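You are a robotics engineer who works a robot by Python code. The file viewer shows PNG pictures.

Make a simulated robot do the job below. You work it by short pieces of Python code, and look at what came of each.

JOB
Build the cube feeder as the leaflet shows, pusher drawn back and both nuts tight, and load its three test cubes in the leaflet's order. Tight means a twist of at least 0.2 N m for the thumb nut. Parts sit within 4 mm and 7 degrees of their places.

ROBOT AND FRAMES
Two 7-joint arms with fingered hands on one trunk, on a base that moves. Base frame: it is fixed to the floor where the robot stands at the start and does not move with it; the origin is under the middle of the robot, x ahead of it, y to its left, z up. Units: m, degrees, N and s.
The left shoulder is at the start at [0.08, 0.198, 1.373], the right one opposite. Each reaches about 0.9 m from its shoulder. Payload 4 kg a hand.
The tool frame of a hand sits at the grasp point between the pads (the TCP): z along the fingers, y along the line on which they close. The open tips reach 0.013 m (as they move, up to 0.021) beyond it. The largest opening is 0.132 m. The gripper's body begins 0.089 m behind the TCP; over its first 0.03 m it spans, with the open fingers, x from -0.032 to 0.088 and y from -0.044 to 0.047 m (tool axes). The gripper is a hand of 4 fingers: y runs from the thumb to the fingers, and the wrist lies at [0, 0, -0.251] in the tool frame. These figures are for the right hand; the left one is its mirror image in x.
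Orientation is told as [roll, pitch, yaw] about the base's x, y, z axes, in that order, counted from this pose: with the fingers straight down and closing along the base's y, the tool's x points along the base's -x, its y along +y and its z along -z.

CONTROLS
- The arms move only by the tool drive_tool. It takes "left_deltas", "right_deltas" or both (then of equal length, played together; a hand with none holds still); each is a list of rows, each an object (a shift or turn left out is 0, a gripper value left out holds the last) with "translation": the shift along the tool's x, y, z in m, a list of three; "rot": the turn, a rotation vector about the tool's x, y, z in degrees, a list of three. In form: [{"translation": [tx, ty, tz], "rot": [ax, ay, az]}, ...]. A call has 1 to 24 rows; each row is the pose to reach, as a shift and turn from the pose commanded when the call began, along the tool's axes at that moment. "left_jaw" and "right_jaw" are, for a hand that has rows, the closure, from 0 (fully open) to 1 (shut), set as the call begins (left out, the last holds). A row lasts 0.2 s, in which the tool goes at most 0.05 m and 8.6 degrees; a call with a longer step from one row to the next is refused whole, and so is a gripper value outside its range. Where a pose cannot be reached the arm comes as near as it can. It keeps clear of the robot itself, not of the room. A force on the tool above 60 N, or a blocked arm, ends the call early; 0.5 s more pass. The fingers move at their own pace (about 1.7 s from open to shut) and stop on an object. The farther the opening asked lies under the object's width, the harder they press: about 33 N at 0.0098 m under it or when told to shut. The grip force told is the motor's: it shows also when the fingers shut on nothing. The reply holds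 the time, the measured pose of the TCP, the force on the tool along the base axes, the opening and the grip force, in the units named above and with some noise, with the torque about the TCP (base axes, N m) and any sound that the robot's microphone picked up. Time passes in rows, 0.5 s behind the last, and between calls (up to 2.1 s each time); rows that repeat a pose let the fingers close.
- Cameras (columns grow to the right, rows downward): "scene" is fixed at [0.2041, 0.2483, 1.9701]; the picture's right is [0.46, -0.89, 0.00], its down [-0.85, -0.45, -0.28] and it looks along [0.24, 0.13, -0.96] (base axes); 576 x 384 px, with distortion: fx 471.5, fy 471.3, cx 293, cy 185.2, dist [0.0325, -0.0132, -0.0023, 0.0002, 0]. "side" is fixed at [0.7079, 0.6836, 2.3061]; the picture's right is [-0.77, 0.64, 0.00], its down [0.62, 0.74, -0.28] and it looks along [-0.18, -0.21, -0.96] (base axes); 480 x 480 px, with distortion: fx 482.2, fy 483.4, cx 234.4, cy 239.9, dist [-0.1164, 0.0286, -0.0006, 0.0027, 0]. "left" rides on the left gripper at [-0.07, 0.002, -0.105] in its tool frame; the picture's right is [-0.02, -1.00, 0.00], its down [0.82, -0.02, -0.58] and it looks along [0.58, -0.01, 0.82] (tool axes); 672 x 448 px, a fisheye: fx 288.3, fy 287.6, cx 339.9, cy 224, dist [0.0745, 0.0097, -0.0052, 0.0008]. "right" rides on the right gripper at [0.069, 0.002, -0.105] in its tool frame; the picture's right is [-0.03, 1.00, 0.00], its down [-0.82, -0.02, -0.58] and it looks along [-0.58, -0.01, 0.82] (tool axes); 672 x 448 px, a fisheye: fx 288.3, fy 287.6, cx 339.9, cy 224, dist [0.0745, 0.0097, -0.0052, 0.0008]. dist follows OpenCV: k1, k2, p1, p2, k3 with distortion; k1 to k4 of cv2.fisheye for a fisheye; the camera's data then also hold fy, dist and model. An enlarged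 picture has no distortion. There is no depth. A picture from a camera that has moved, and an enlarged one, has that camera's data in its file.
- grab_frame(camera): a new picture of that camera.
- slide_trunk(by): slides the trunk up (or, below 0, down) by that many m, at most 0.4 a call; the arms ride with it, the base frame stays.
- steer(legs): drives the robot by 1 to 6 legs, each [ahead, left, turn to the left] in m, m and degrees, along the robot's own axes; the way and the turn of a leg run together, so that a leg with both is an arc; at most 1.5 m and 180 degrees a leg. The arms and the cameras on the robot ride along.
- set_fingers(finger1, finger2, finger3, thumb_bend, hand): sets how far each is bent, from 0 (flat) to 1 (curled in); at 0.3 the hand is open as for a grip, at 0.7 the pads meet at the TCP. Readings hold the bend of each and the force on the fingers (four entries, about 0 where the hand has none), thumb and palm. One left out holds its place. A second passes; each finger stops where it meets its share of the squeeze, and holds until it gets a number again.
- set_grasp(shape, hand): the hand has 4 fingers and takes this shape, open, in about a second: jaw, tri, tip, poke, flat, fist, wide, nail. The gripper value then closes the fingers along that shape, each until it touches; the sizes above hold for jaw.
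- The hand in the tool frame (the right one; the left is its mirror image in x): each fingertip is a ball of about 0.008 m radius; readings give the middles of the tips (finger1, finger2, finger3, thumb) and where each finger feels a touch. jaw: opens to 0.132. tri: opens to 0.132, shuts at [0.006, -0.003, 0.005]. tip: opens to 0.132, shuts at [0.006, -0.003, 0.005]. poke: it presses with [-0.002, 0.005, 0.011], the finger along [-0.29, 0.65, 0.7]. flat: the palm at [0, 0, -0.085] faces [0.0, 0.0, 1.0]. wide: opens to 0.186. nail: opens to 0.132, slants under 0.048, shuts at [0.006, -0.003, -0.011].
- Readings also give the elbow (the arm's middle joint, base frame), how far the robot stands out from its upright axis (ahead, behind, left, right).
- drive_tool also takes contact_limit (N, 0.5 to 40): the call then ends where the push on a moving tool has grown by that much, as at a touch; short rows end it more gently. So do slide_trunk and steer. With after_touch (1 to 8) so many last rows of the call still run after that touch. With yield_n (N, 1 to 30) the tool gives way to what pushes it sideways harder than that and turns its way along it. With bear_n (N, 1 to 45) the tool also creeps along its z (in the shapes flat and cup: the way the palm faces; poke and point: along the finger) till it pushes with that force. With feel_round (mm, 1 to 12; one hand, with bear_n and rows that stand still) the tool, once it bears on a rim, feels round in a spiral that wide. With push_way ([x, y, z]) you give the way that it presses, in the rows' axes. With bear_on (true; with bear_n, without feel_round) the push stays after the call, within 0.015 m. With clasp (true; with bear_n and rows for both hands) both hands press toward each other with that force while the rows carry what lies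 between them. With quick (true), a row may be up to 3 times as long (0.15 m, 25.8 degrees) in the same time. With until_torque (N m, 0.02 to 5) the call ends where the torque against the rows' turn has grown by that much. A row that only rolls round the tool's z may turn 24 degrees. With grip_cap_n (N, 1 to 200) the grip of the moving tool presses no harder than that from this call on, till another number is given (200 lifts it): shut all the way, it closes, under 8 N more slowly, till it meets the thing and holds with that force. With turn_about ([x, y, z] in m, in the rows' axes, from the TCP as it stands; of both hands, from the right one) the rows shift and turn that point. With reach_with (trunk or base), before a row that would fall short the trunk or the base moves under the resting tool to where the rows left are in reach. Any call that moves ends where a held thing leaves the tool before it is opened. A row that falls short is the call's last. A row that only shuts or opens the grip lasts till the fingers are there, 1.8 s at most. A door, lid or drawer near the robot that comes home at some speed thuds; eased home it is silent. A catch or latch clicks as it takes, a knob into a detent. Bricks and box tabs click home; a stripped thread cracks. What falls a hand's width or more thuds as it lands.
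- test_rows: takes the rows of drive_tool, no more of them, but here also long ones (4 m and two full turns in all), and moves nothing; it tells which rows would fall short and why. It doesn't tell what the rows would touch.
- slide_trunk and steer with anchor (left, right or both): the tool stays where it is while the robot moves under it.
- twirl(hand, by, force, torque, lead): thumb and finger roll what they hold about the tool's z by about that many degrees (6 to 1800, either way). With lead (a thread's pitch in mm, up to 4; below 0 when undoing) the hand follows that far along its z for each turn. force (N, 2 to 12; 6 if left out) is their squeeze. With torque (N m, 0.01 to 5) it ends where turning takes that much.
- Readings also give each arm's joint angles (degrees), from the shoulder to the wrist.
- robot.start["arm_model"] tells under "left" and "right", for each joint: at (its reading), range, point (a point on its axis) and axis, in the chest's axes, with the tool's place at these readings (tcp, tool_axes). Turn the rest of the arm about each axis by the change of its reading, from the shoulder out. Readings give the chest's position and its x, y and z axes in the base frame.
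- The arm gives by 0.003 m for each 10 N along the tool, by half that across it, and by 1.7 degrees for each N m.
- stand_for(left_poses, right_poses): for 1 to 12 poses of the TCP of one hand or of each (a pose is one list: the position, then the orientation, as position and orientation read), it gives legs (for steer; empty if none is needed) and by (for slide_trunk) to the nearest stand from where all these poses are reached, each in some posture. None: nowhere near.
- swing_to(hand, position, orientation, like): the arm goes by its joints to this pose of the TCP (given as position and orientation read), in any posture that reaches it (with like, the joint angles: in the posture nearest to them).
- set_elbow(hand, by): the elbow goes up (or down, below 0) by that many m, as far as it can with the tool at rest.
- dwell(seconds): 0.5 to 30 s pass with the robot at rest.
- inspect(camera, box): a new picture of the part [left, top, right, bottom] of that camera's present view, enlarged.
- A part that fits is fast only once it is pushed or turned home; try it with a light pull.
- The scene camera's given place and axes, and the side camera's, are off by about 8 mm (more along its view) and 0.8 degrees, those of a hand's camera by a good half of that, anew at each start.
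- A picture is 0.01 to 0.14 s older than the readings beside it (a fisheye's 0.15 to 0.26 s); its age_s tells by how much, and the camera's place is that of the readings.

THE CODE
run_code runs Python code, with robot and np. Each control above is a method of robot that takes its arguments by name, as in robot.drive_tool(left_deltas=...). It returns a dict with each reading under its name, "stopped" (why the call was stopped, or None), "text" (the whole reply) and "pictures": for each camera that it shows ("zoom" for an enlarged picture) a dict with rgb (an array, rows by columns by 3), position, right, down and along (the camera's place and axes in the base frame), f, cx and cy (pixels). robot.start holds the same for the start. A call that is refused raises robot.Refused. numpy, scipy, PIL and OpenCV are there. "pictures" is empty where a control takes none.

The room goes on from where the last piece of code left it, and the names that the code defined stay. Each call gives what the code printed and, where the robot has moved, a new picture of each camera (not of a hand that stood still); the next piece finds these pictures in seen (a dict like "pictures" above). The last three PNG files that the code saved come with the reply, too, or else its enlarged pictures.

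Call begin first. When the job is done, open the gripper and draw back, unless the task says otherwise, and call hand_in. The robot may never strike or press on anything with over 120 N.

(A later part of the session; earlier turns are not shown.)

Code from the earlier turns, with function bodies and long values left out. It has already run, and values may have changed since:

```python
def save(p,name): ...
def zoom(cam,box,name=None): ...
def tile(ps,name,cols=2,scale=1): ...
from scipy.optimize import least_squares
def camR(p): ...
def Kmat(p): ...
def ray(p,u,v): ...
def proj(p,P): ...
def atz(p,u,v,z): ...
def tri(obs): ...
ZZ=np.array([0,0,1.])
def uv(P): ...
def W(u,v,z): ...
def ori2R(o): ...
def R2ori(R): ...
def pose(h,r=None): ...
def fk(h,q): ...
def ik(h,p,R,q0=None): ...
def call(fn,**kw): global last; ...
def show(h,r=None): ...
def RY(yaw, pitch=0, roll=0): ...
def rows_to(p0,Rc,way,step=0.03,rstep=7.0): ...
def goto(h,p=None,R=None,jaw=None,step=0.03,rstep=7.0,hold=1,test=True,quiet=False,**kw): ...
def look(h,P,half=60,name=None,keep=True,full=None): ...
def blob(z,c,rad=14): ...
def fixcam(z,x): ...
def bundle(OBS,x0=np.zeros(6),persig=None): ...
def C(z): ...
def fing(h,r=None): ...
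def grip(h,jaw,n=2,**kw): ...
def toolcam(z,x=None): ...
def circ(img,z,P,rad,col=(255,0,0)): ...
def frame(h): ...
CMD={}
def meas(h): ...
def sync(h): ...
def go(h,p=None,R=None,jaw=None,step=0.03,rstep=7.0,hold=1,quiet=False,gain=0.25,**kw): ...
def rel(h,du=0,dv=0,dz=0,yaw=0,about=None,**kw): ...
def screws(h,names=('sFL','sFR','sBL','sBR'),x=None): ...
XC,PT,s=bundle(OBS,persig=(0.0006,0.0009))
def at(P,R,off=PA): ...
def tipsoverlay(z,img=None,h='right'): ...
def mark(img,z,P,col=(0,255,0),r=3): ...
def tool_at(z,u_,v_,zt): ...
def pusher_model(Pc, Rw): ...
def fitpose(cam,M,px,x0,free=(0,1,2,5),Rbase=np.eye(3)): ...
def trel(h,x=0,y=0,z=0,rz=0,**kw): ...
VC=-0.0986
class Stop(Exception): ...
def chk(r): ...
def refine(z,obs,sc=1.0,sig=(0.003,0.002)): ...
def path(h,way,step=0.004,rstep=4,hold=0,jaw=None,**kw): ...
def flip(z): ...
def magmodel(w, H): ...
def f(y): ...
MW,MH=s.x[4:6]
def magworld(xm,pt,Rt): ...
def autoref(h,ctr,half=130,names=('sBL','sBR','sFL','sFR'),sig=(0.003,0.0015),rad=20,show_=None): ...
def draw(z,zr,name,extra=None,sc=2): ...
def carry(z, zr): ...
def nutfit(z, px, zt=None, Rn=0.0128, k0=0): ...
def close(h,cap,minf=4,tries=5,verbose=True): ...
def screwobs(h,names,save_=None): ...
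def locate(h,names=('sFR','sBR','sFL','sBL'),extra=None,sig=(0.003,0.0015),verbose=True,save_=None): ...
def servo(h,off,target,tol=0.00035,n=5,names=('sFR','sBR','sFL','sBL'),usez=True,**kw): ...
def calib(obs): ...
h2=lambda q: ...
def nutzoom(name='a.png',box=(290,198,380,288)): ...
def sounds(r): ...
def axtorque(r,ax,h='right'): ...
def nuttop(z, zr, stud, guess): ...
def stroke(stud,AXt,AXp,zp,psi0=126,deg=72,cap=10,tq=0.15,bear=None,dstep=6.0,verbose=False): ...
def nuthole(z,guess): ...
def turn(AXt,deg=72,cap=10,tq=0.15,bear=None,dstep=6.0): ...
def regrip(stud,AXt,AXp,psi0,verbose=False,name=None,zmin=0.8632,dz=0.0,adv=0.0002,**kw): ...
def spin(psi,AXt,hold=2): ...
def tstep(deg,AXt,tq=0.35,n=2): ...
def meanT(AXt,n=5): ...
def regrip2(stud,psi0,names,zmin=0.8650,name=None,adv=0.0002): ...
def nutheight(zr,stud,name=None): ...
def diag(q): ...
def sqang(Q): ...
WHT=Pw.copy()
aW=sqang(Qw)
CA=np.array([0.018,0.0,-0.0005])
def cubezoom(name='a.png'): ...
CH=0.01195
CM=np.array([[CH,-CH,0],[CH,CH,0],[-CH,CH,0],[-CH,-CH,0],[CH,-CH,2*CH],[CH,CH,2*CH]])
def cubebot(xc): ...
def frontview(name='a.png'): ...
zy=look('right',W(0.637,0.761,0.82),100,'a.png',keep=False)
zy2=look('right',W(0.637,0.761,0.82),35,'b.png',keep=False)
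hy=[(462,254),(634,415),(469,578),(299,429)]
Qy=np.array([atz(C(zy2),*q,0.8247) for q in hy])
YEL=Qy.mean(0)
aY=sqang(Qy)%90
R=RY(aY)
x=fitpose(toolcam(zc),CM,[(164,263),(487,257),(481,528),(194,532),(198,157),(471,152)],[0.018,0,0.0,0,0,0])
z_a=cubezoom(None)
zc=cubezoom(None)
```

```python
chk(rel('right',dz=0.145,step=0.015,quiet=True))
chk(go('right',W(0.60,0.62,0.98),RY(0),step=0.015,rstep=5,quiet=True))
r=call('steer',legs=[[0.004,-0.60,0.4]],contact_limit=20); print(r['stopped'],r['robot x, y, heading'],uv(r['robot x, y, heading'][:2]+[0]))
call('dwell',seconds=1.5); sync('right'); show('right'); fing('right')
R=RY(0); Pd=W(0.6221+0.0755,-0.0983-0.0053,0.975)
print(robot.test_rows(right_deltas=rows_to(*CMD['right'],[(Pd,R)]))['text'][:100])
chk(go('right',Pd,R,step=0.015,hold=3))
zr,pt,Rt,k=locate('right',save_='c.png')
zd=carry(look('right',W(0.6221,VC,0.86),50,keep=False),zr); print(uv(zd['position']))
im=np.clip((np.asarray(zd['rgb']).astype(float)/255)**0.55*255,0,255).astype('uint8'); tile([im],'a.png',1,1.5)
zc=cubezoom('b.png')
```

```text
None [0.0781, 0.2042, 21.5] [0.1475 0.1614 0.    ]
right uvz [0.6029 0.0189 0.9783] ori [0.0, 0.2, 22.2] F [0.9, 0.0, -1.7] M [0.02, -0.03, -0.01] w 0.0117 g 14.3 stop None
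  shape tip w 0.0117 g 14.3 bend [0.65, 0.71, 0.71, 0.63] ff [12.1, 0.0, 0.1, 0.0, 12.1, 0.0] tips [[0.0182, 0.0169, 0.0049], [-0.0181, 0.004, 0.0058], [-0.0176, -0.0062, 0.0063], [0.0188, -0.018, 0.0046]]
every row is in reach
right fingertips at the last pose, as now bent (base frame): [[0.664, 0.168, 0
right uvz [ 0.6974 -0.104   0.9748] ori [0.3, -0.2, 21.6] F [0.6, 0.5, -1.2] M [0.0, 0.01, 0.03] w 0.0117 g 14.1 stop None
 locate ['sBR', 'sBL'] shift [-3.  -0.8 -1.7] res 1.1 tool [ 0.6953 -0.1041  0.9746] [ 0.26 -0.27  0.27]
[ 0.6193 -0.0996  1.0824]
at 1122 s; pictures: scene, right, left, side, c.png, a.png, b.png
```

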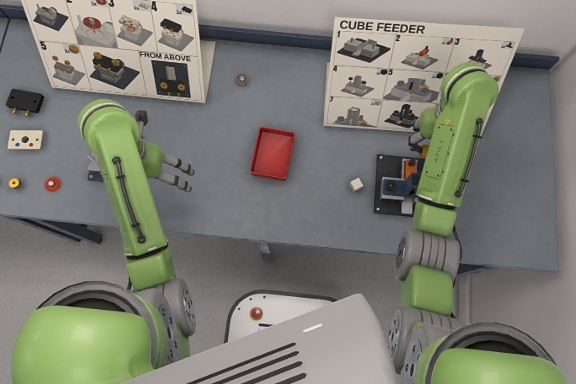

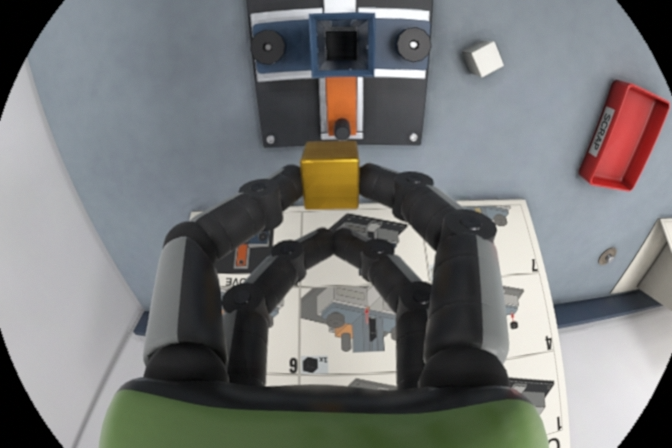

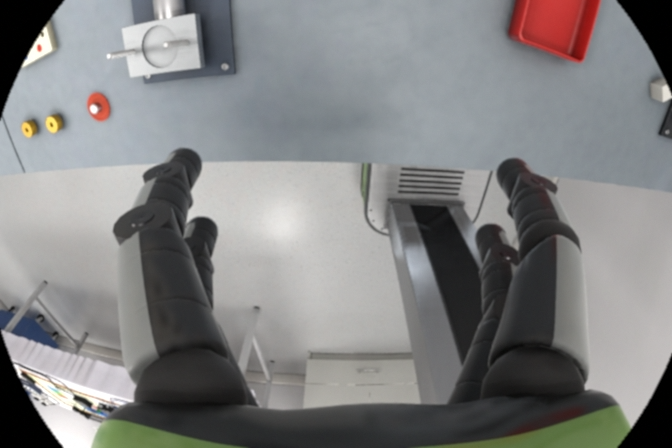

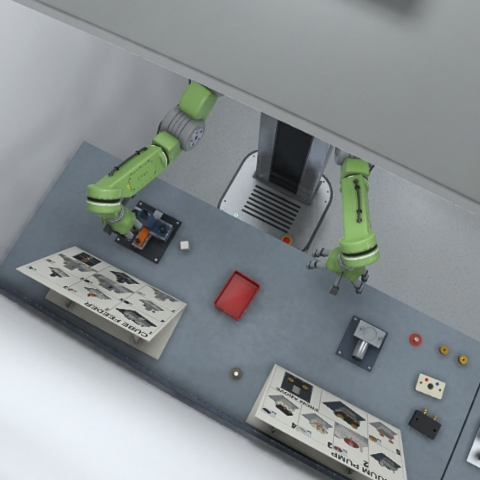

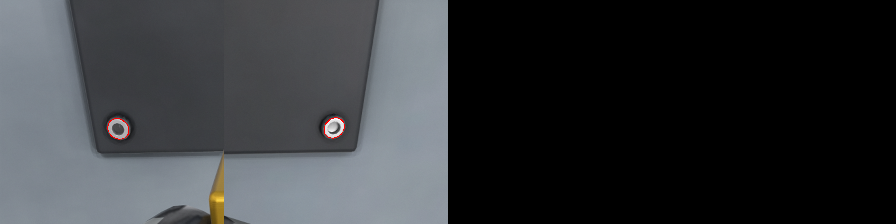

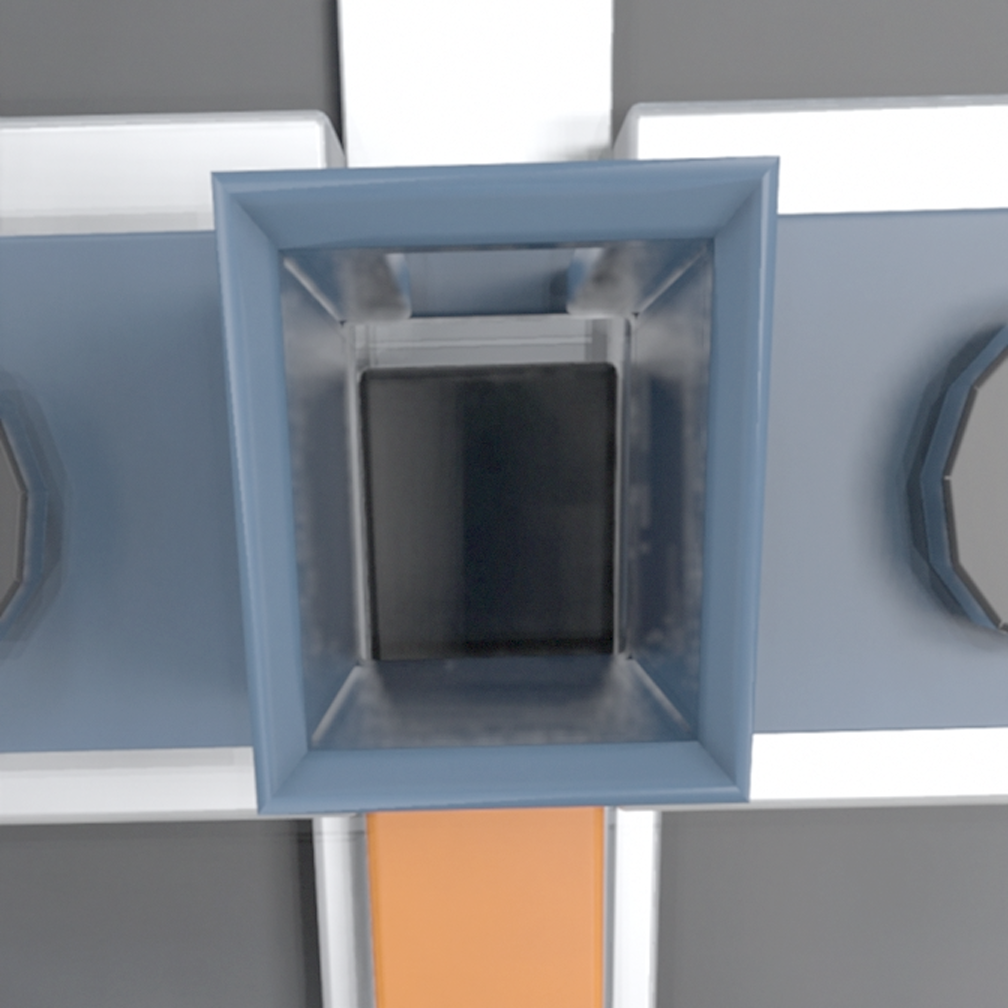

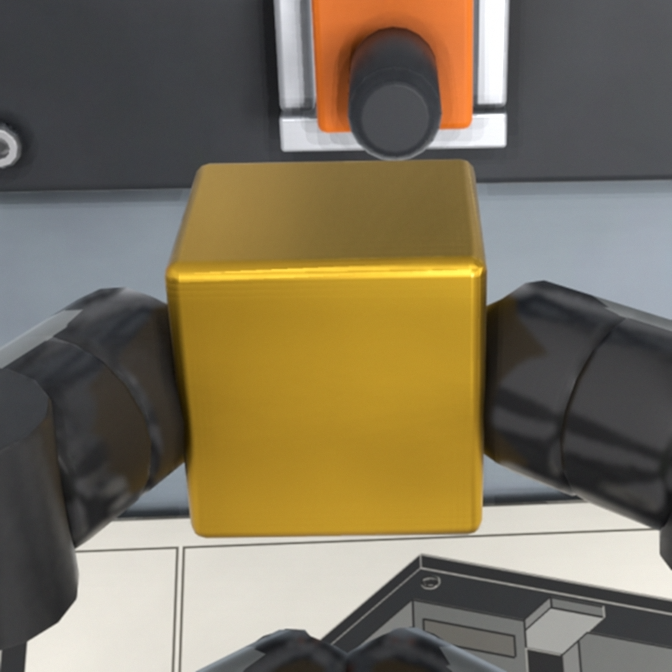

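```python
f15=lambda q:(np.array(q,float)-0.25)/1.5
zr,pt,Rt=refine(zd,{'RbFI':(322,117),'LbFI':(637,108)},1.5,sig=(0.002,0.001))
for nm,zz in (('screws',zd),('blocks',zr)):
    print(nm)
    print(' cube front',[uv(atz(zz,*f15(q),0.8376)) for q in ((360,368),(616,362))])
    print(' bore',[uv(atz(zz,*f15(q),0.8388)) for q in ((345,321),(636,314),(630,656),(358,662))])
    print(' rim',uv(np.mean([atz(zz,*f15(q),0.923) for q in ((212,172),(779,156),(749,801),(258,813))],0)))
    print(' block front/back',[uv(atz(zz,*f15(q),0.8388))[0].round(4) for q in ((200,119),(800,105),(200,817),(800,802))])
```

```text
refine [-2.021   1.6593  6.9115] [-0.0199 -0.0223  0.0149] rms 1.49 tool [ 0.6951 -0.103   0.9726] [ 0.0622 -0.2905  0.3766]
screws
 cube front [array([ 0.612 , -0.11  ,  0.8376]), array([ 0.612 , -0.0862,  0.8376])]
 bore [array([ 0.6086, -0.1112,  0.8388]), array([ 0.6086, -0.0845,  0.8388]), array([ 0.6353, -0.0844,  0.8388]), array([ 0.6353, -0.1114,  0.8388])]
 rim [ 0.6218 -0.098   0.923 ]
 block front/back [np.float64(0.5944), np.float64(0.5944), np.float64(0.6486), np.float64(0.6483)]
blocks
 cube front [array([ 0.6119, -0.1095,  0.8376]), array([ 0.6119, -0.0859,  0.8376])]
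 bore [array([ 0.6085, -0.1107,  0.8388]), array([ 0.6085, -0.0842,  0.8388]), array([ 0.6349, -0.0841,  0.8388]), array([ 0.635 , -0.1108,  0.8388])]
 rim [ 0.6215 -0.0973  0.923 ]
 block front/back [np.float64(0.5944), np.float64(0.5944), np.float64(0.6482), np.float64(0.6478)]
at 1122 s; pictures: none, as the robot has not moved
```

```python
xc=fitpose(toolcam(zc),CM,[(165,269),(488,263),(481,533),(194,537),(200,165),(473,159)],[0.018,0,0.0,0,0,0],free=range(6))
CB=cubebot(xc); TUBE=W(0.6219,-0.0981,0.923); OFF=W(-0.0015,-0.0005,0)
R=RY(-0.07+xc[5])
chk(go('right',at(TUBE-OFF+ZZ*0.022,R,CB),R,step=0.015,hold=2))
zr,pt,Rt,e=servo('right',CB,TUBE+ZZ*0.002,n=5,tol=0.0005,names=('sFR','sFL'))
r=rel('right',dz=-0.008,step=0.0015,hold=2,contact_limit=3); fing('right')
zr,pt,Rt,k=locate('right',('sFR','sFL')); print('cube bottom',uv(pt+Rt@CB),r.get('right_touch'))
sq=np.array([TUBE+W(a*MW,b*MW,0) for a,b in ((-1,-1),(-1,1),(1,1),(1,-1))])
zt_=carry(look('right',TUBE+ZZ*0.005,70,keep=False),zr); draw(zt_,zt_,'a.png',sq,sc=1.5)
```

```text
fit mm [18.576  -0.2588  0.476 ] deg [-0.1873 -0.6318  0.1483] rms 1.31
right uvz [ 0.6416 -0.0962  0.9683] ori [0.2, 0.1, 21.7] F [-0.2, 0.1, -2.0] M [0.04, -0.02, -0.01] w 0.0117 g 14.7 stop None
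 locate ['sFR', 'sFL'] shift [-1.3  0.1  0.3] res 0.4 tool [ 0.6402 -0.0956  0.969 ] [0.18 0.04 0.12]
   err mm [  0.04  -2.36 -19.61]
 locate ['sFR', 'sFL'] shift [-1.5  0.6 -0.2] res 0.4 tool [ 0.6392 -0.0989  0.9495] [0.17 0.09 0.15]
   err mm [ 1.07  0.95 -0.16]
 locate ['sFR', 'sFL'] shift [-1.   0.1  0.3] res 0.3 tool [ 0.6403 -0.0989  0.9493] [0.13 0.09 0.19]
   err mm [-0.07  0.98  0.03]
 locate ['sFR', 'sFL'] shift [-0.  -0.2  0.1] res 0.2 tool [ 0.6403 -0.0981  0.9494] [0.18 0.03 0.15]
   err mm [-0.08  0.16 -0.02]
right uvz [ 0.642  -0.098   0.9427] ori [0.2, 0.1, 21.7] F [-0.1, 0.3, -1.8] M [0.01, -0.04, 0.0] w 0.0117 g 14.2 stop None
  shape tip w 0.0117 g 14.2 bend [0.65, 0.71, 0.71, 0.63] ff [12.1, 0.0, 0.0, 0.0, 12.2, 0.0] tips [[0.0182, 0.0169, 0.0049], [-0.0181, 0.004, 0.0058], [-0.0176, -0.0062, 0.0063], [0.0188, -0.018, 0.0046]]
 locate ['sFR', 'sFL'] shift [-1.4  0.3 -0.4] res 0.5 tool [ 0.6409 -0.0976  0.9423] [ 0.17 -0.01  0.18]
cube bottom [ 0.6226 -0.0977  0.918 ] [[0.0175, 0.0112, 0.0046], None, None, [0.0182, -0.0126, 0.0051]]
at 1128 s; pictures: scene, right, side, a.png
```

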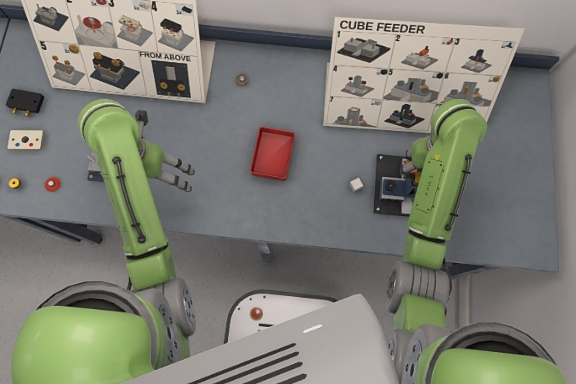

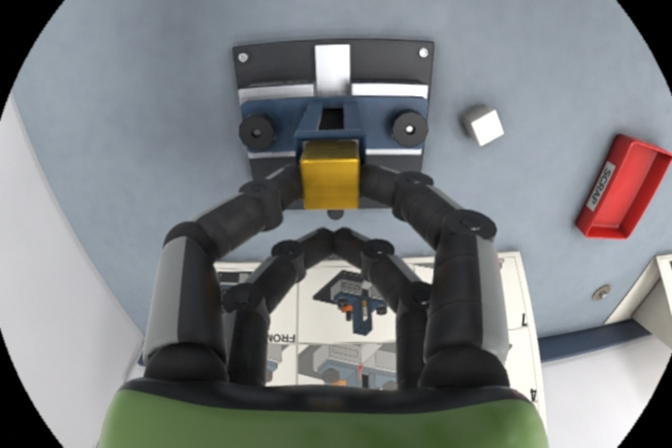

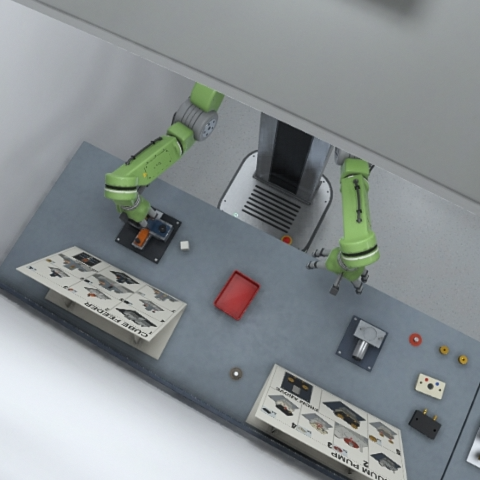

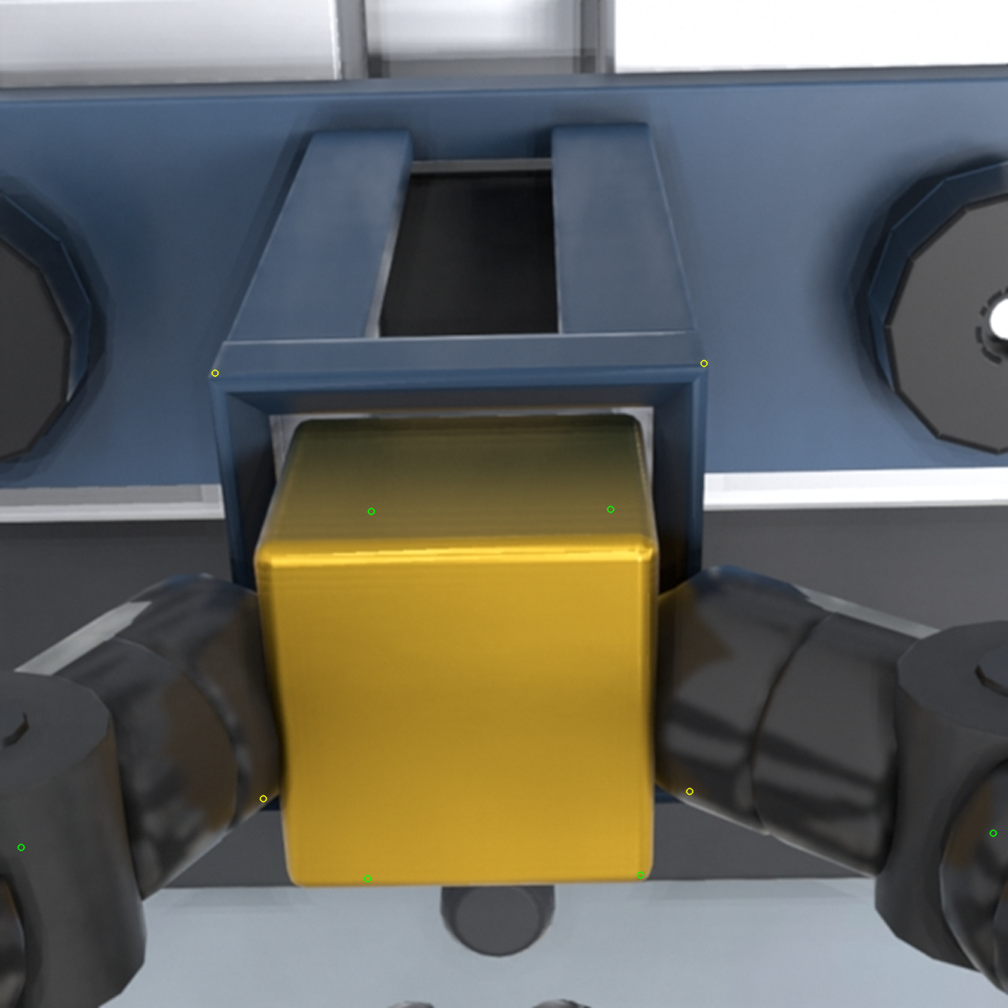

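```python
r=rel('right',du=-0.0006,dv=-0.0003,dz=-0.0025,step=0.001,hold=2,contact_limit=3)
r=call('drive_tool',right_deltas=[{}]*4,right_jaw=0.70); fing('right'); print(sounds(r),r['stopped'])
sync('right'); chk(rel('right',dz=0.015,step=0.008,quiet=True))
def frontview(name='a.png'):
    chk(go('right',W(0.53,VC,0.955),RY(0,-5),jaw=0.2,quiet=True))
    chk(go('right',W(0.53,VC,0.885),RY(0,-18),hold=3))
    zr,pt,Rt,k=locate('right',('sFR','sFL')); z=carry(look('right',W(0.61,VC,0.86),85,keep=False),zr); tile([z],name,1,1.5); return z
fv=frontview()
```

```text
right uvz [ 0.6422 -0.0979  0.9398] ori [0.2, 0.1, 21.7] F [0.3, -0.2, -2.1] M [-0.02, -0.02, -0.02] w 0.0117 g 13.3 stop None
  shape tip w 0.0392 g 0.1 bend [0.58, 0.58, 0.58, 0.58] ff [0.1, 0.0, 0.0, 0.0, 0.1, 0.0] tips [[0.0181, 0.0289, 0.0054], [-0.0183, 0.0279, 0.0049], [-0.0176, -0.0283, 0.0055], [0.0179, -0.0283, 0.0054]]
[] None
  OFF by [ 0.5426  1.8084 -2.4391] [ 0.1206 -0.0745 -0.1534]
right uvz [ 0.5299 -0.0977  0.8855] ori [-0.5, -18.2, 21.8] F [-0.3, -0.3, 1.1] M [0.02, 0.0, 0.0] w 0.1057 g 0.0 stop None
 locate ['sFR', 'sFL'] shift [-0.4  0.3  0.6] res 0.8 tool [ 0.531  -0.0972  0.8865] [ -0.38 -18.06   0.19]
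at 1135 s; pictures: scene, right, side, a.png
```

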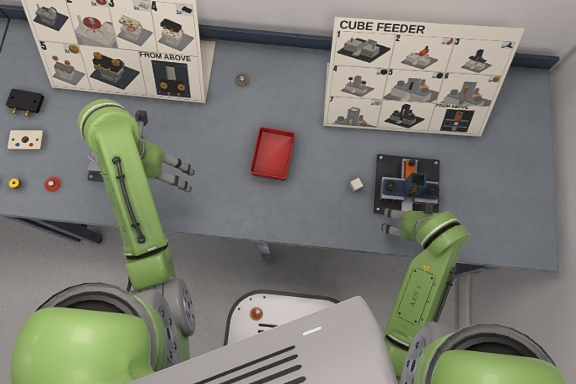

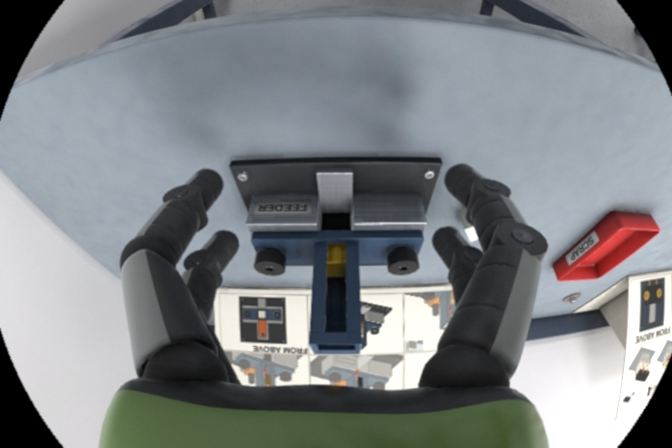

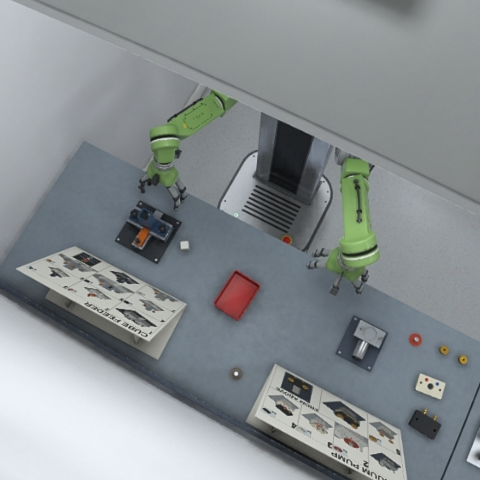

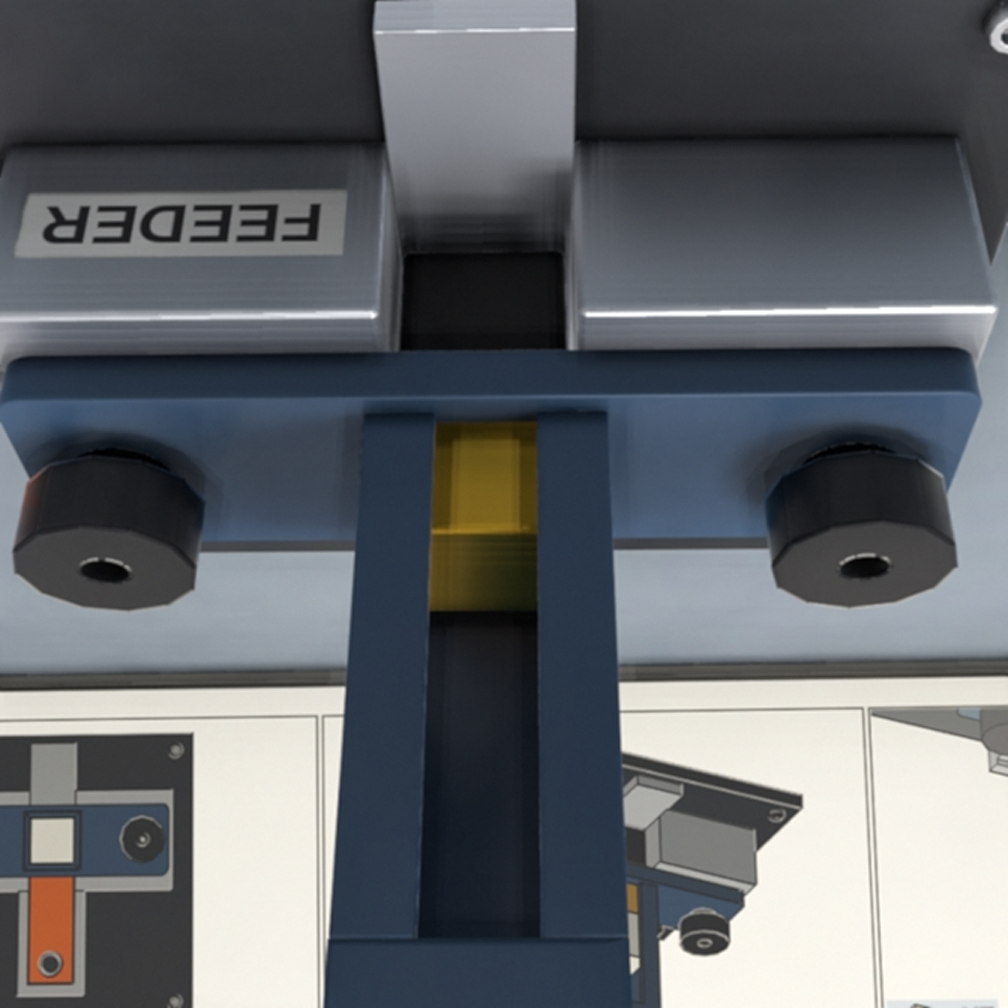

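```python
def refine0(z,obs,sc=1.0,sig=(0.003,0.002)):  # z already carries a calibrated pose
    ks=list(obs); P=np.array([PT[k] for k in ks]); px=(np.array([obs[k] for k in ks],float)-(sc-1)/2)/sc
    def f(x): return np.r_[(np.atleast_2d(proj(fixcam(z,x),P))-px).ravel(),x[:3]/sig[0],x[3:]/sig[1]]
    s=least_squares(f,np.zeros(6),x_scale=0.001); print('rms',np.sqrt(np.mean(s.fun**2)).round(2)); return fixcam(z,s.x)
zr=refine0(fv,{'fR':(375,33),'fL':(575,28),'RbFI':(376,317),'LbFI':(583,315),'LbFO':(995,310)},1.5)
print('black front',[uv(atz(zr,*f15(q),0.8137)) for q in ((403,256),(562,253))])
print('yellow top edges',[uv(atz(zr,*f15(q),0.8137+4*CH)) for q in ((485,532),(485,611))])
R=RY(aW)
chk(go('right',W(0.53,-0.02,0.96),RY(0),jaw=0.68,quiet=True))
chk(go('right',at(WHT-OFF+ZZ*0.11,R,CA),R,quiet=True))
chk(go('right',at(WHT-OFF+ZZ*0.022,R,CA),R,step=0.01,hold=3,contact_limit=5))
zc=cubezoom(); fing('right')
```

```text
rms 1.1
black front [array([ 0.613 , -0.1106,  0.8137]), array([ 0.6127, -0.0867,  0.8137])]
yellow top edges [array([ 0.6115, -0.0978,  0.8615]), array([ 0.6347, -0.0985,  0.8615])]
right uvz [0.6454 0.0397 0.8459] ori [-0.2, 0.1, 53.8] F [0.4, -0.8, -0.1] M [-0.01, -0.03, -0.01] w 0.0425 g 0.0 stop None
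  shape tip w 0.0425 g 0.0 bend [0.58, 0.58, 0.57, 0.57] ff [0.0, 0.0, 0.0, 0.0, 0.0, 0.1] tips [[0.0187, 0.0288, 0.0052], [-0.0176, 0.03, 0.0043], [-0.0179, -0.0289, 0.0055], [0.0181, -0.0294, 0.0057]]
at 1143 s; pictures: scene, right, side, a.png
```

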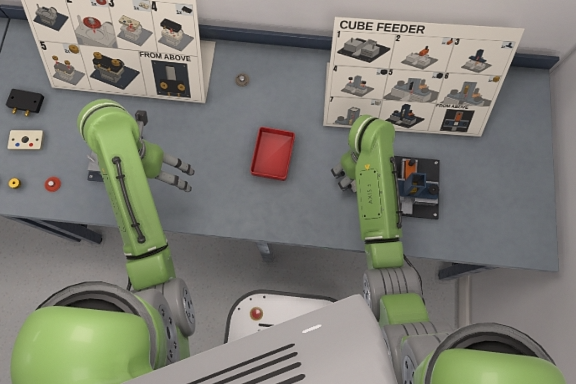

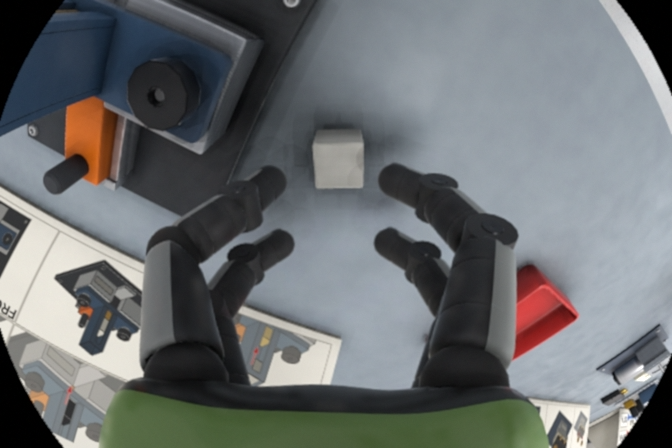

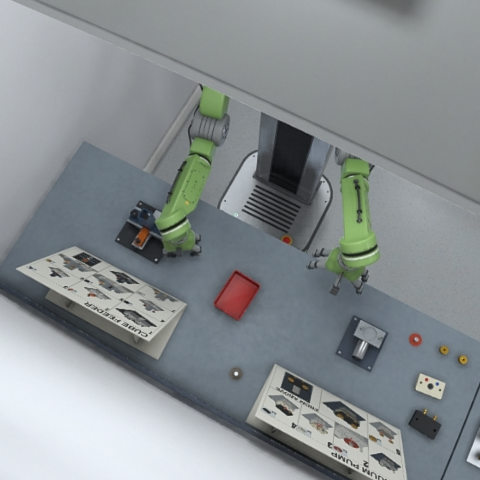

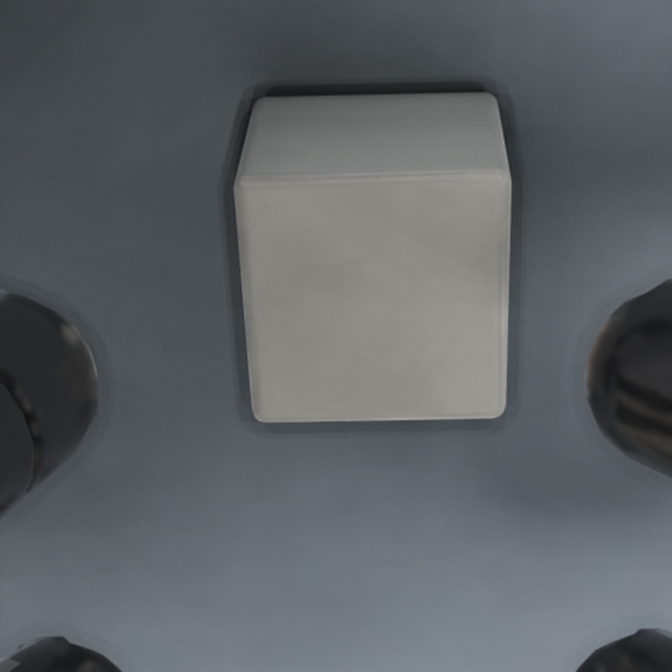

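```python
x=fitpose(toolcam(zc),CM,[(233,180),(512,173),(505,418),(254,422),(255,98),(495,92)],[0.018,0,0.02,0,0,0])
print(x, CA)
zc=cubezoom()
```

```text
fit mm [17.6122  3.0682 22.3637] deg [ 0.      0.     -0.0716] rms 1.15
[ 0.0176  0.0031  0.0224  0.      0.     -0.0716] [ 0.018   0.     -0.0005]
at 1143 s; pictures: a.png
```

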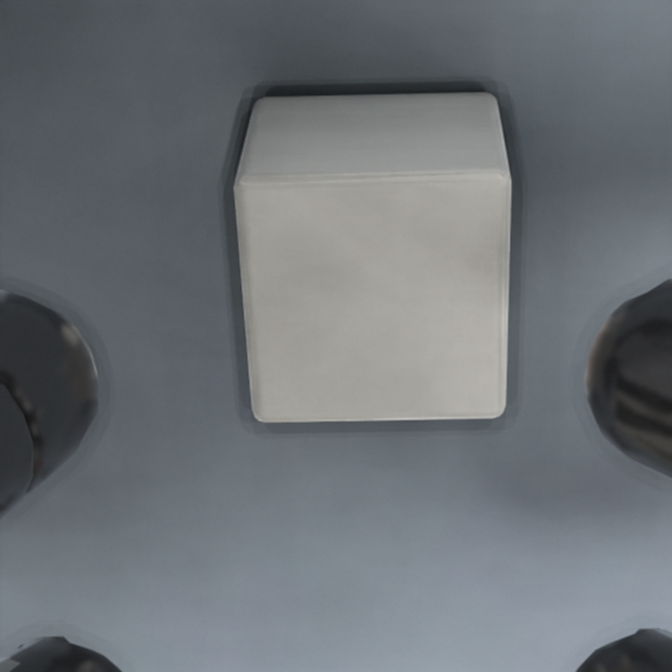

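```python
chk(trel('right',x[0]-CA[0],x[1]-0.0002,x[2]-CA[2]+0.0005,x[5],step=0.008,hold=3,contact_limit=5))
close('right',12); chk(rel('right',dz=0.010,step=0.004,hold=4)); zc=cubezoom()
```

```text
right uvz [0.6448 0.0424 0.8229] ori [-0.2, 0.1, 53.8] F [-0.4, -0.5, -0.3] M [-0.01, -0.02, -0.02] w 0.0425 g 0.1 stop None
  shape tip w 0.0108 g 11.7 bend [0.63, 0.71, 0.71, 0.65] ff [10.4, 0.0, 0.0, 0.0, 10.4, 0.0] tips [[0.0185, 0.019, 0.0043], [-0.0184, 0.0062, 0.005], [-0.0175, -0.0056, 0.0054], [0.0184, -0.0149, 0.0057]]
  touch [[0.0174, 0.0144, 0.0051], None, None, [0.0178, -0.0107, 0.0044]]
right uvz [0.6447 0.0425 0.8348] ori [-0.2, 0.0, 54.3] F [0.7, -0.4, 0.6] M [-0.02, -0.03, 0.01] w 0.0102 g 12.0 stop None
at 1149 s; pictures: scene, right, side, a.png
```

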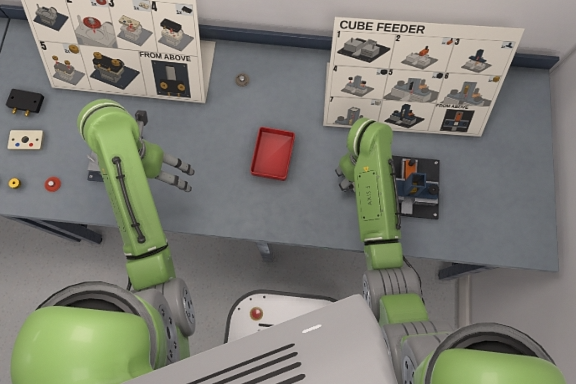

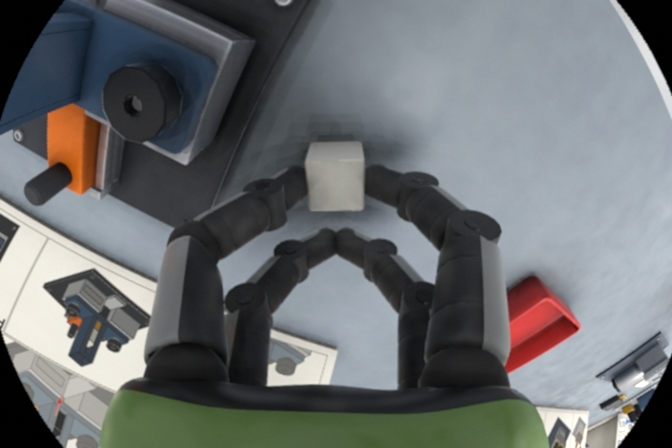

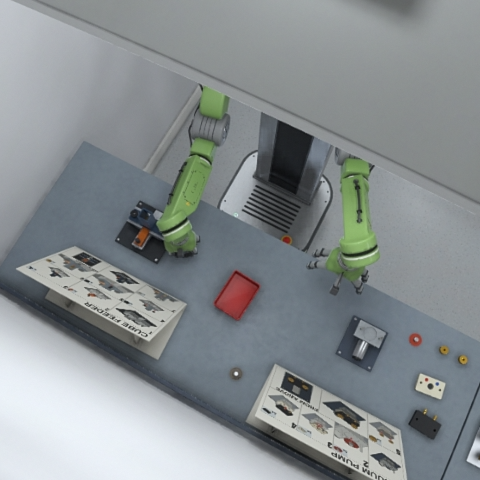

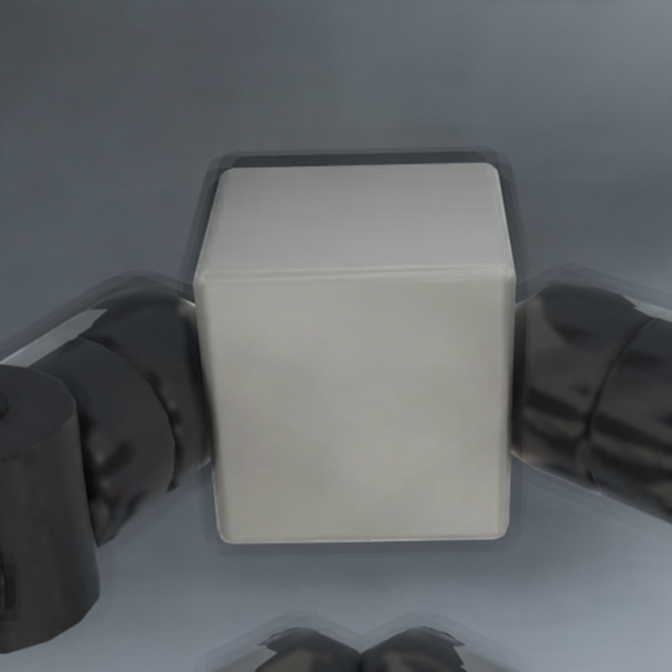

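```python
xc=fitpose(toolcam(zc),CM,[(193,275),(517,267),(509,540),(219,546),(220,168),(498,162)],[0.018,0,0,0,0,0],free=range(6)); CB=cubebot(xc)
print(xc,CB)
```

```text
fit mm [18.7534  1.9487 -1.0478] deg [ 0.2012 -0.5782  0.0053] rms 0.97
[ 0.0188  0.0019 -0.001   0.2012 -0.5782  0.0053] [0.0185 0.0019 0.0229]
at 1149 s; pictures: none, as the robot has not moved
```

```python
chk(rel('right',dz=0.14,step=0.015,hold=1))
R=RY(-0.07+xc[5])
chk(go('right',at(TUBE-OFF+ZZ*0.022,R,CB),R,step=0.015,hold=2))
zr,pt,Rt,e=servo('right',CB,TUBE+ZZ*0.008,n=4,tol=0.0005,names=('sFR','sFL'))
zc2=cubezoom()
```

```text
right uvz [0.6426 0.0456 0.9729] ori [-0.2, 0.0, 54.3] F [0.3, 0.1, 0.1] M [0.0, 0.03, 0.02] w 0.0102 g 11.7 stop None
right uvz [ 0.6406 -0.1009  0.9674] ori [0.1, 0.3, 21.2] F [-1.2, 0.4, 0.8] M [0.03, 0.0, -0.02] w 0.0102 g 11.9 stop None
 locate ['sFR', 'sFL'] shift [-0.7 -0.9 -0.3] res 3.8 tool [ 0.6391 -0.0998  0.9669] [0.24 0.24 0.09]
   err mm [  1.37  -0.23 -13.13]
 locate ['sFR', 'sFL'] shift [-1.2  0.8  0.6] res 0.4 tool [ 0.6404 -0.1009  0.9545] [ 0.09 -0.15 -0.14]
   err mm [-0.09  0.85 -0.62]
 locate ['sFR', 'sFL'] shift [-1.9  0.5 -0.3] res 0.6 tool [ 0.6408 -0.0998  0.9531] [ 0.02 -0.06 -0.21]
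   err mm [-0.43 -0.2   0.74]
at 1156 s; pictures: scene, right, side, a.png
```

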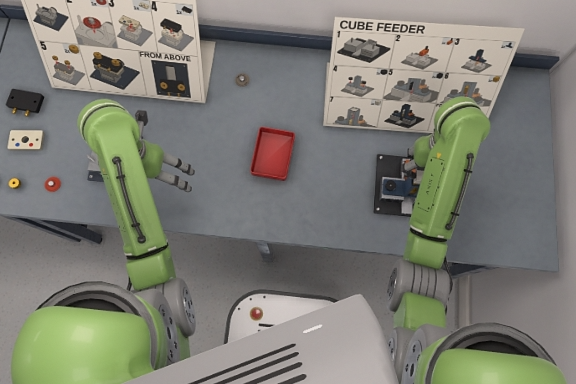

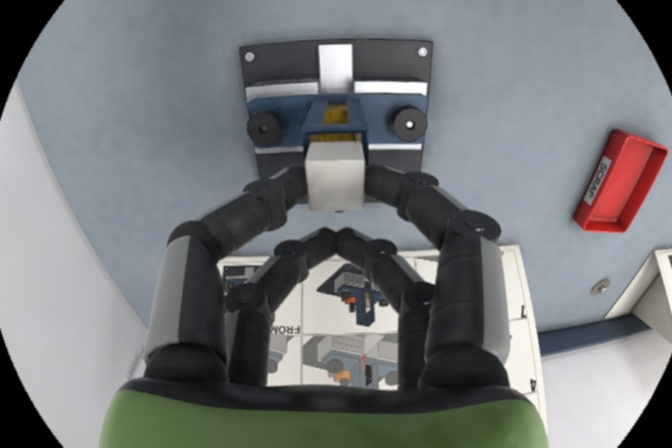

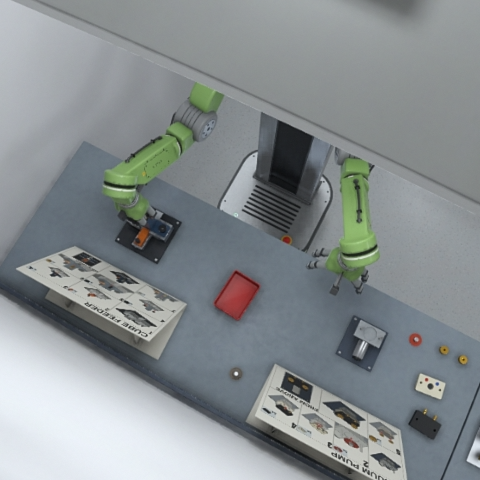

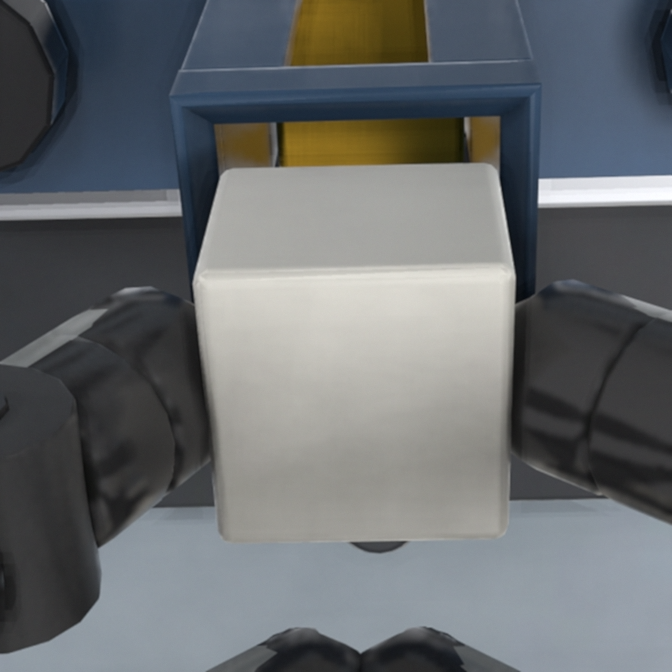

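```python
zr,pt,Rt,e=servo('right',CB,TUBE+ZZ*0.002,n=5,tol=0.0005,names=('sFR','sFL'))
r=rel('right',dz=-0.010,step=0.0015,hold=2,contact_limit=3)
zc2=cubezoom()
```

```text
locate ['sFR', 'sFL'] shift [-1.9  0.5 -0.3] res 0.6 tool [ 0.6408 -0.0998  0.9531] [ 0.02 -0.06 -0.21]
   err mm [-0.43 -0.2  -5.27]
 locate ['sFR', 'sFL'] shift [-1.6 -0.5 -0.5] res 0.5 tool [ 0.6414 -0.1008  0.948 ] [ 0.05 -0.11 -0.16]
   err mm [-1.09  0.77 -0.16]
 locate ['sFR', 'sFL'] shift [-0.  -0.6 -0. ] res 0.2 tool [ 0.6401 -0.1002  0.9482] [ 0.1  -0.11 -0.2 ]
   err mm [ 0.26  0.1  -0.28]
right uvz [ 0.6407 -0.0993  0.9386] ori [-0.1, -0.1, 21.3] F [0.8, -1.6, 1.1] M [-0.02, -0.01, 0.01] w 0.0102 g 12.3 stop None
at 1159 s; pictures: scene, right, side, a.png
```

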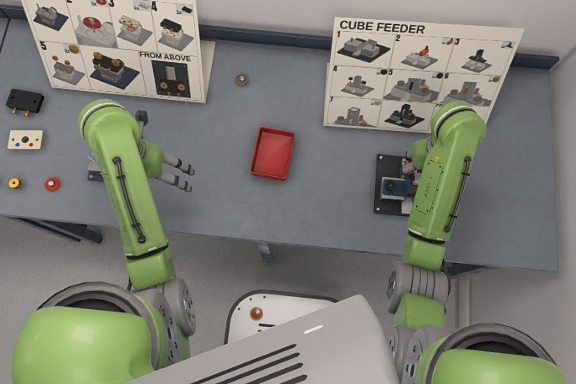

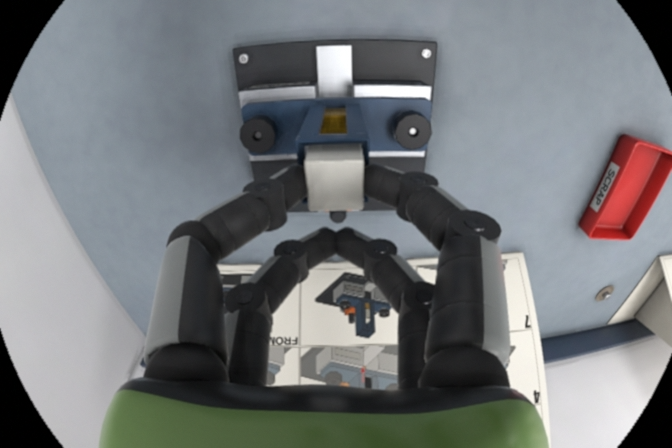

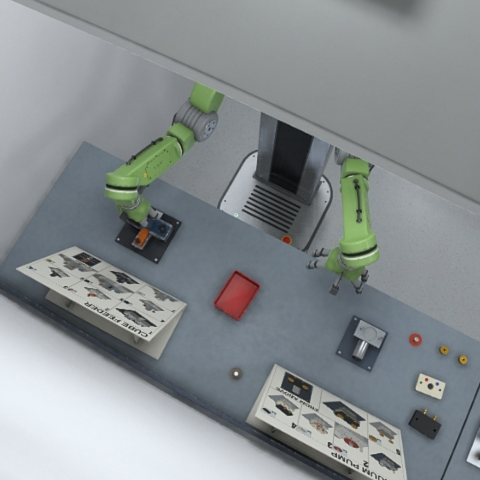

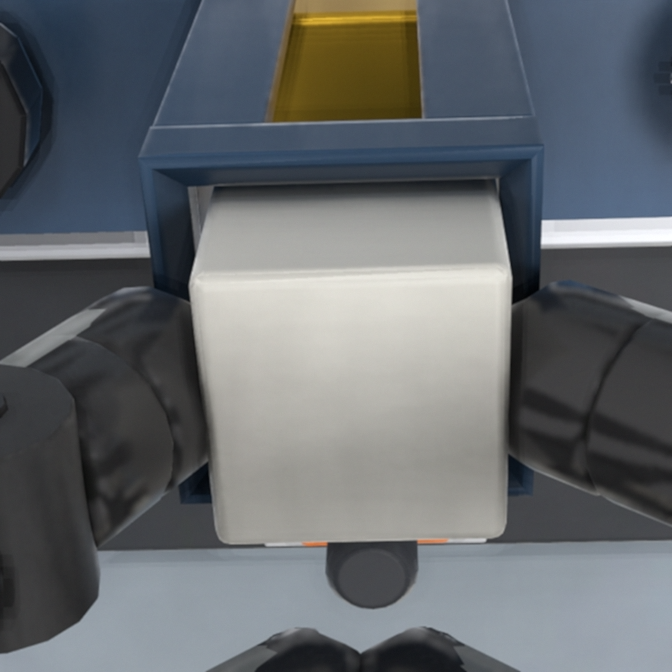

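```python
chk(rel('right',dv=-0.0007,step=0.001,hold=3))
r=call('drive_tool',right_deltas=[{}]*4,right_jaw=0.70); print(r['text'][:900]); sync('right')
chk(rel('right',dz=0.015,step=0.005,hold=2))
zc3=cubezoom()
```

```text
right uvz [ 0.6407 -0.0995  0.9384] ori [-0.1, -0.1, 21.4] F [0.1, -0.1, 1.9] M [-0.04, 0.03, 0.03] w 0.0102 g 11.9 stop None
clock: 1162.2
left_position: [0.3238, 0.6462, 1.0269]
left_orientation: [0.0, 0.1, 21.6]
left_contact_force: [0.4, 1.0, -0.4]
left_mean force: [0.08, -0.02, -0.06]
left_moment: [-0.01, 0.0, 0.0]
left_width: 0.1317
left_grip_force: 0.1
left_shape: jaw
left_bend: [0.3, 0.3, 0.3, 0.3]
left_finger forces: [0.1, 0.0, 0.0, 0.0, 0.0, 0.0]
left_fingertips: [[-0.0183, 0.0741, 0.0051], [0.0179, 0.0747, 0.0048], [0.0175, -0.0739, 0.005], [-0.0177, -0.074, 0.0047]]
left_joint angles: [21.6, -40.5, 91.0, 63.9, 63.3, -151.8, 131.6]
left_elbow: [0.1101, 0.4465, 1.1851]
right_position: [0.6317, 0.1422, 0.9377]
right_orientation: [0.0, -0.1, 21.3]
right_contact_force: [0.0, -0.2, -0.3]
right_mean force: [0.19, -0.15, 0.56]
right_moment: [0.01, 0.02, 0.01]
right_width: 0.0393
right_grip_force: 0.1
right_shape: tip
right_bend: [0.58, 0.58, 0.58, 0.58]
right_finger forces: [0.0, 0.1, 0.0, 0.1, 0.1, 0.0]
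rig
right uvz [ 0.6407 -0.0992  0.9523] ori [0.0, -0.1, 21.3] F [0.6, -0.4, -0.2] M [-0.05, 0.01, 0.03] w 0.0393 g 0.0 stop None
at 1164 s; pictures: scene, right, side, a.png
```

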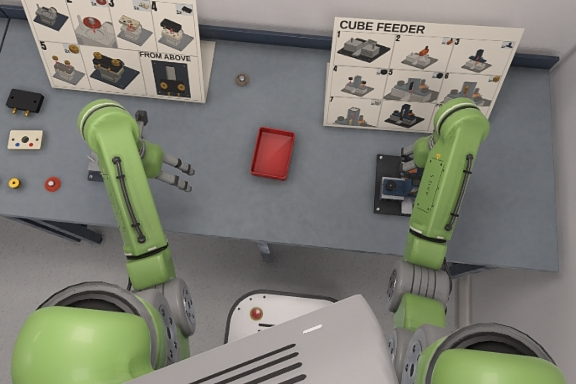

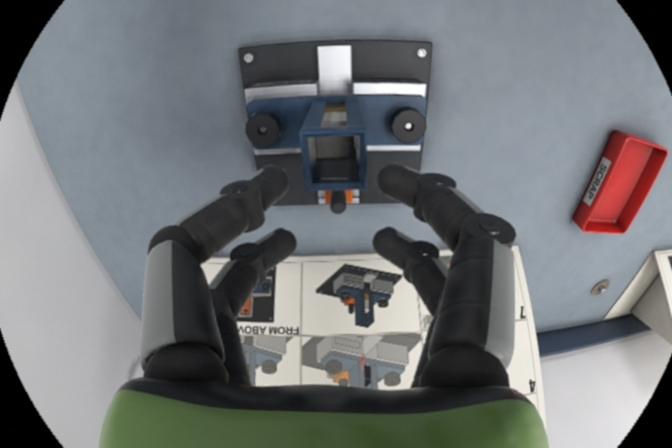

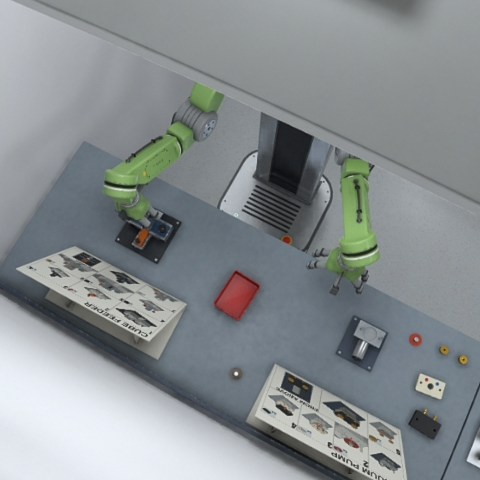

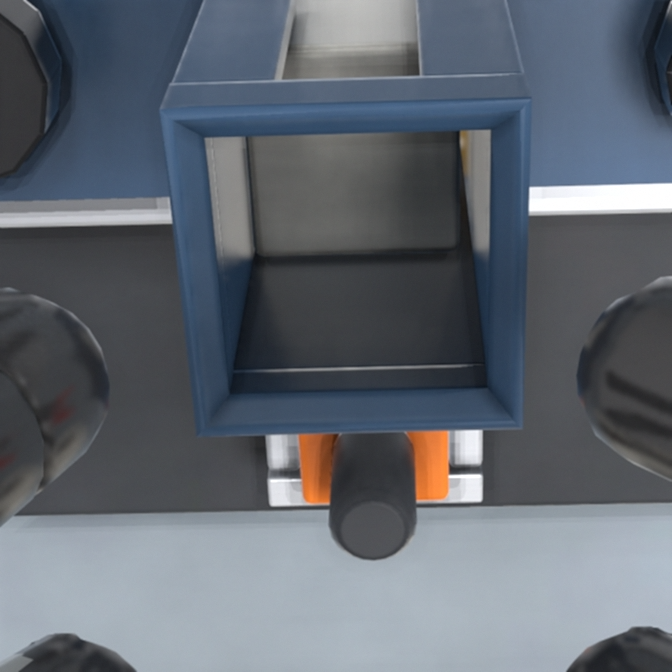

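```python
chk(rel('right',dz=0.012,step=0.006,hold=1,quiet=True))
fv=frontview()
```

```text
right uvz [ 0.5291 -0.0988  0.8833] ori [0.2, -17.6, 21.4] F [-0.5, 0.6, -0.3] M [0.03, -0.01, 0.02] w 0.1047 g 0.2 stop None
 locate ['sFR', 'sFL'] shift [-0.3  0.7  0.9] res 0.9 tool [ 0.529  -0.0975  0.8849] [  0.16 -17.7    0.08]
at 1167 s; pictures: scene, right, side, a.png
```

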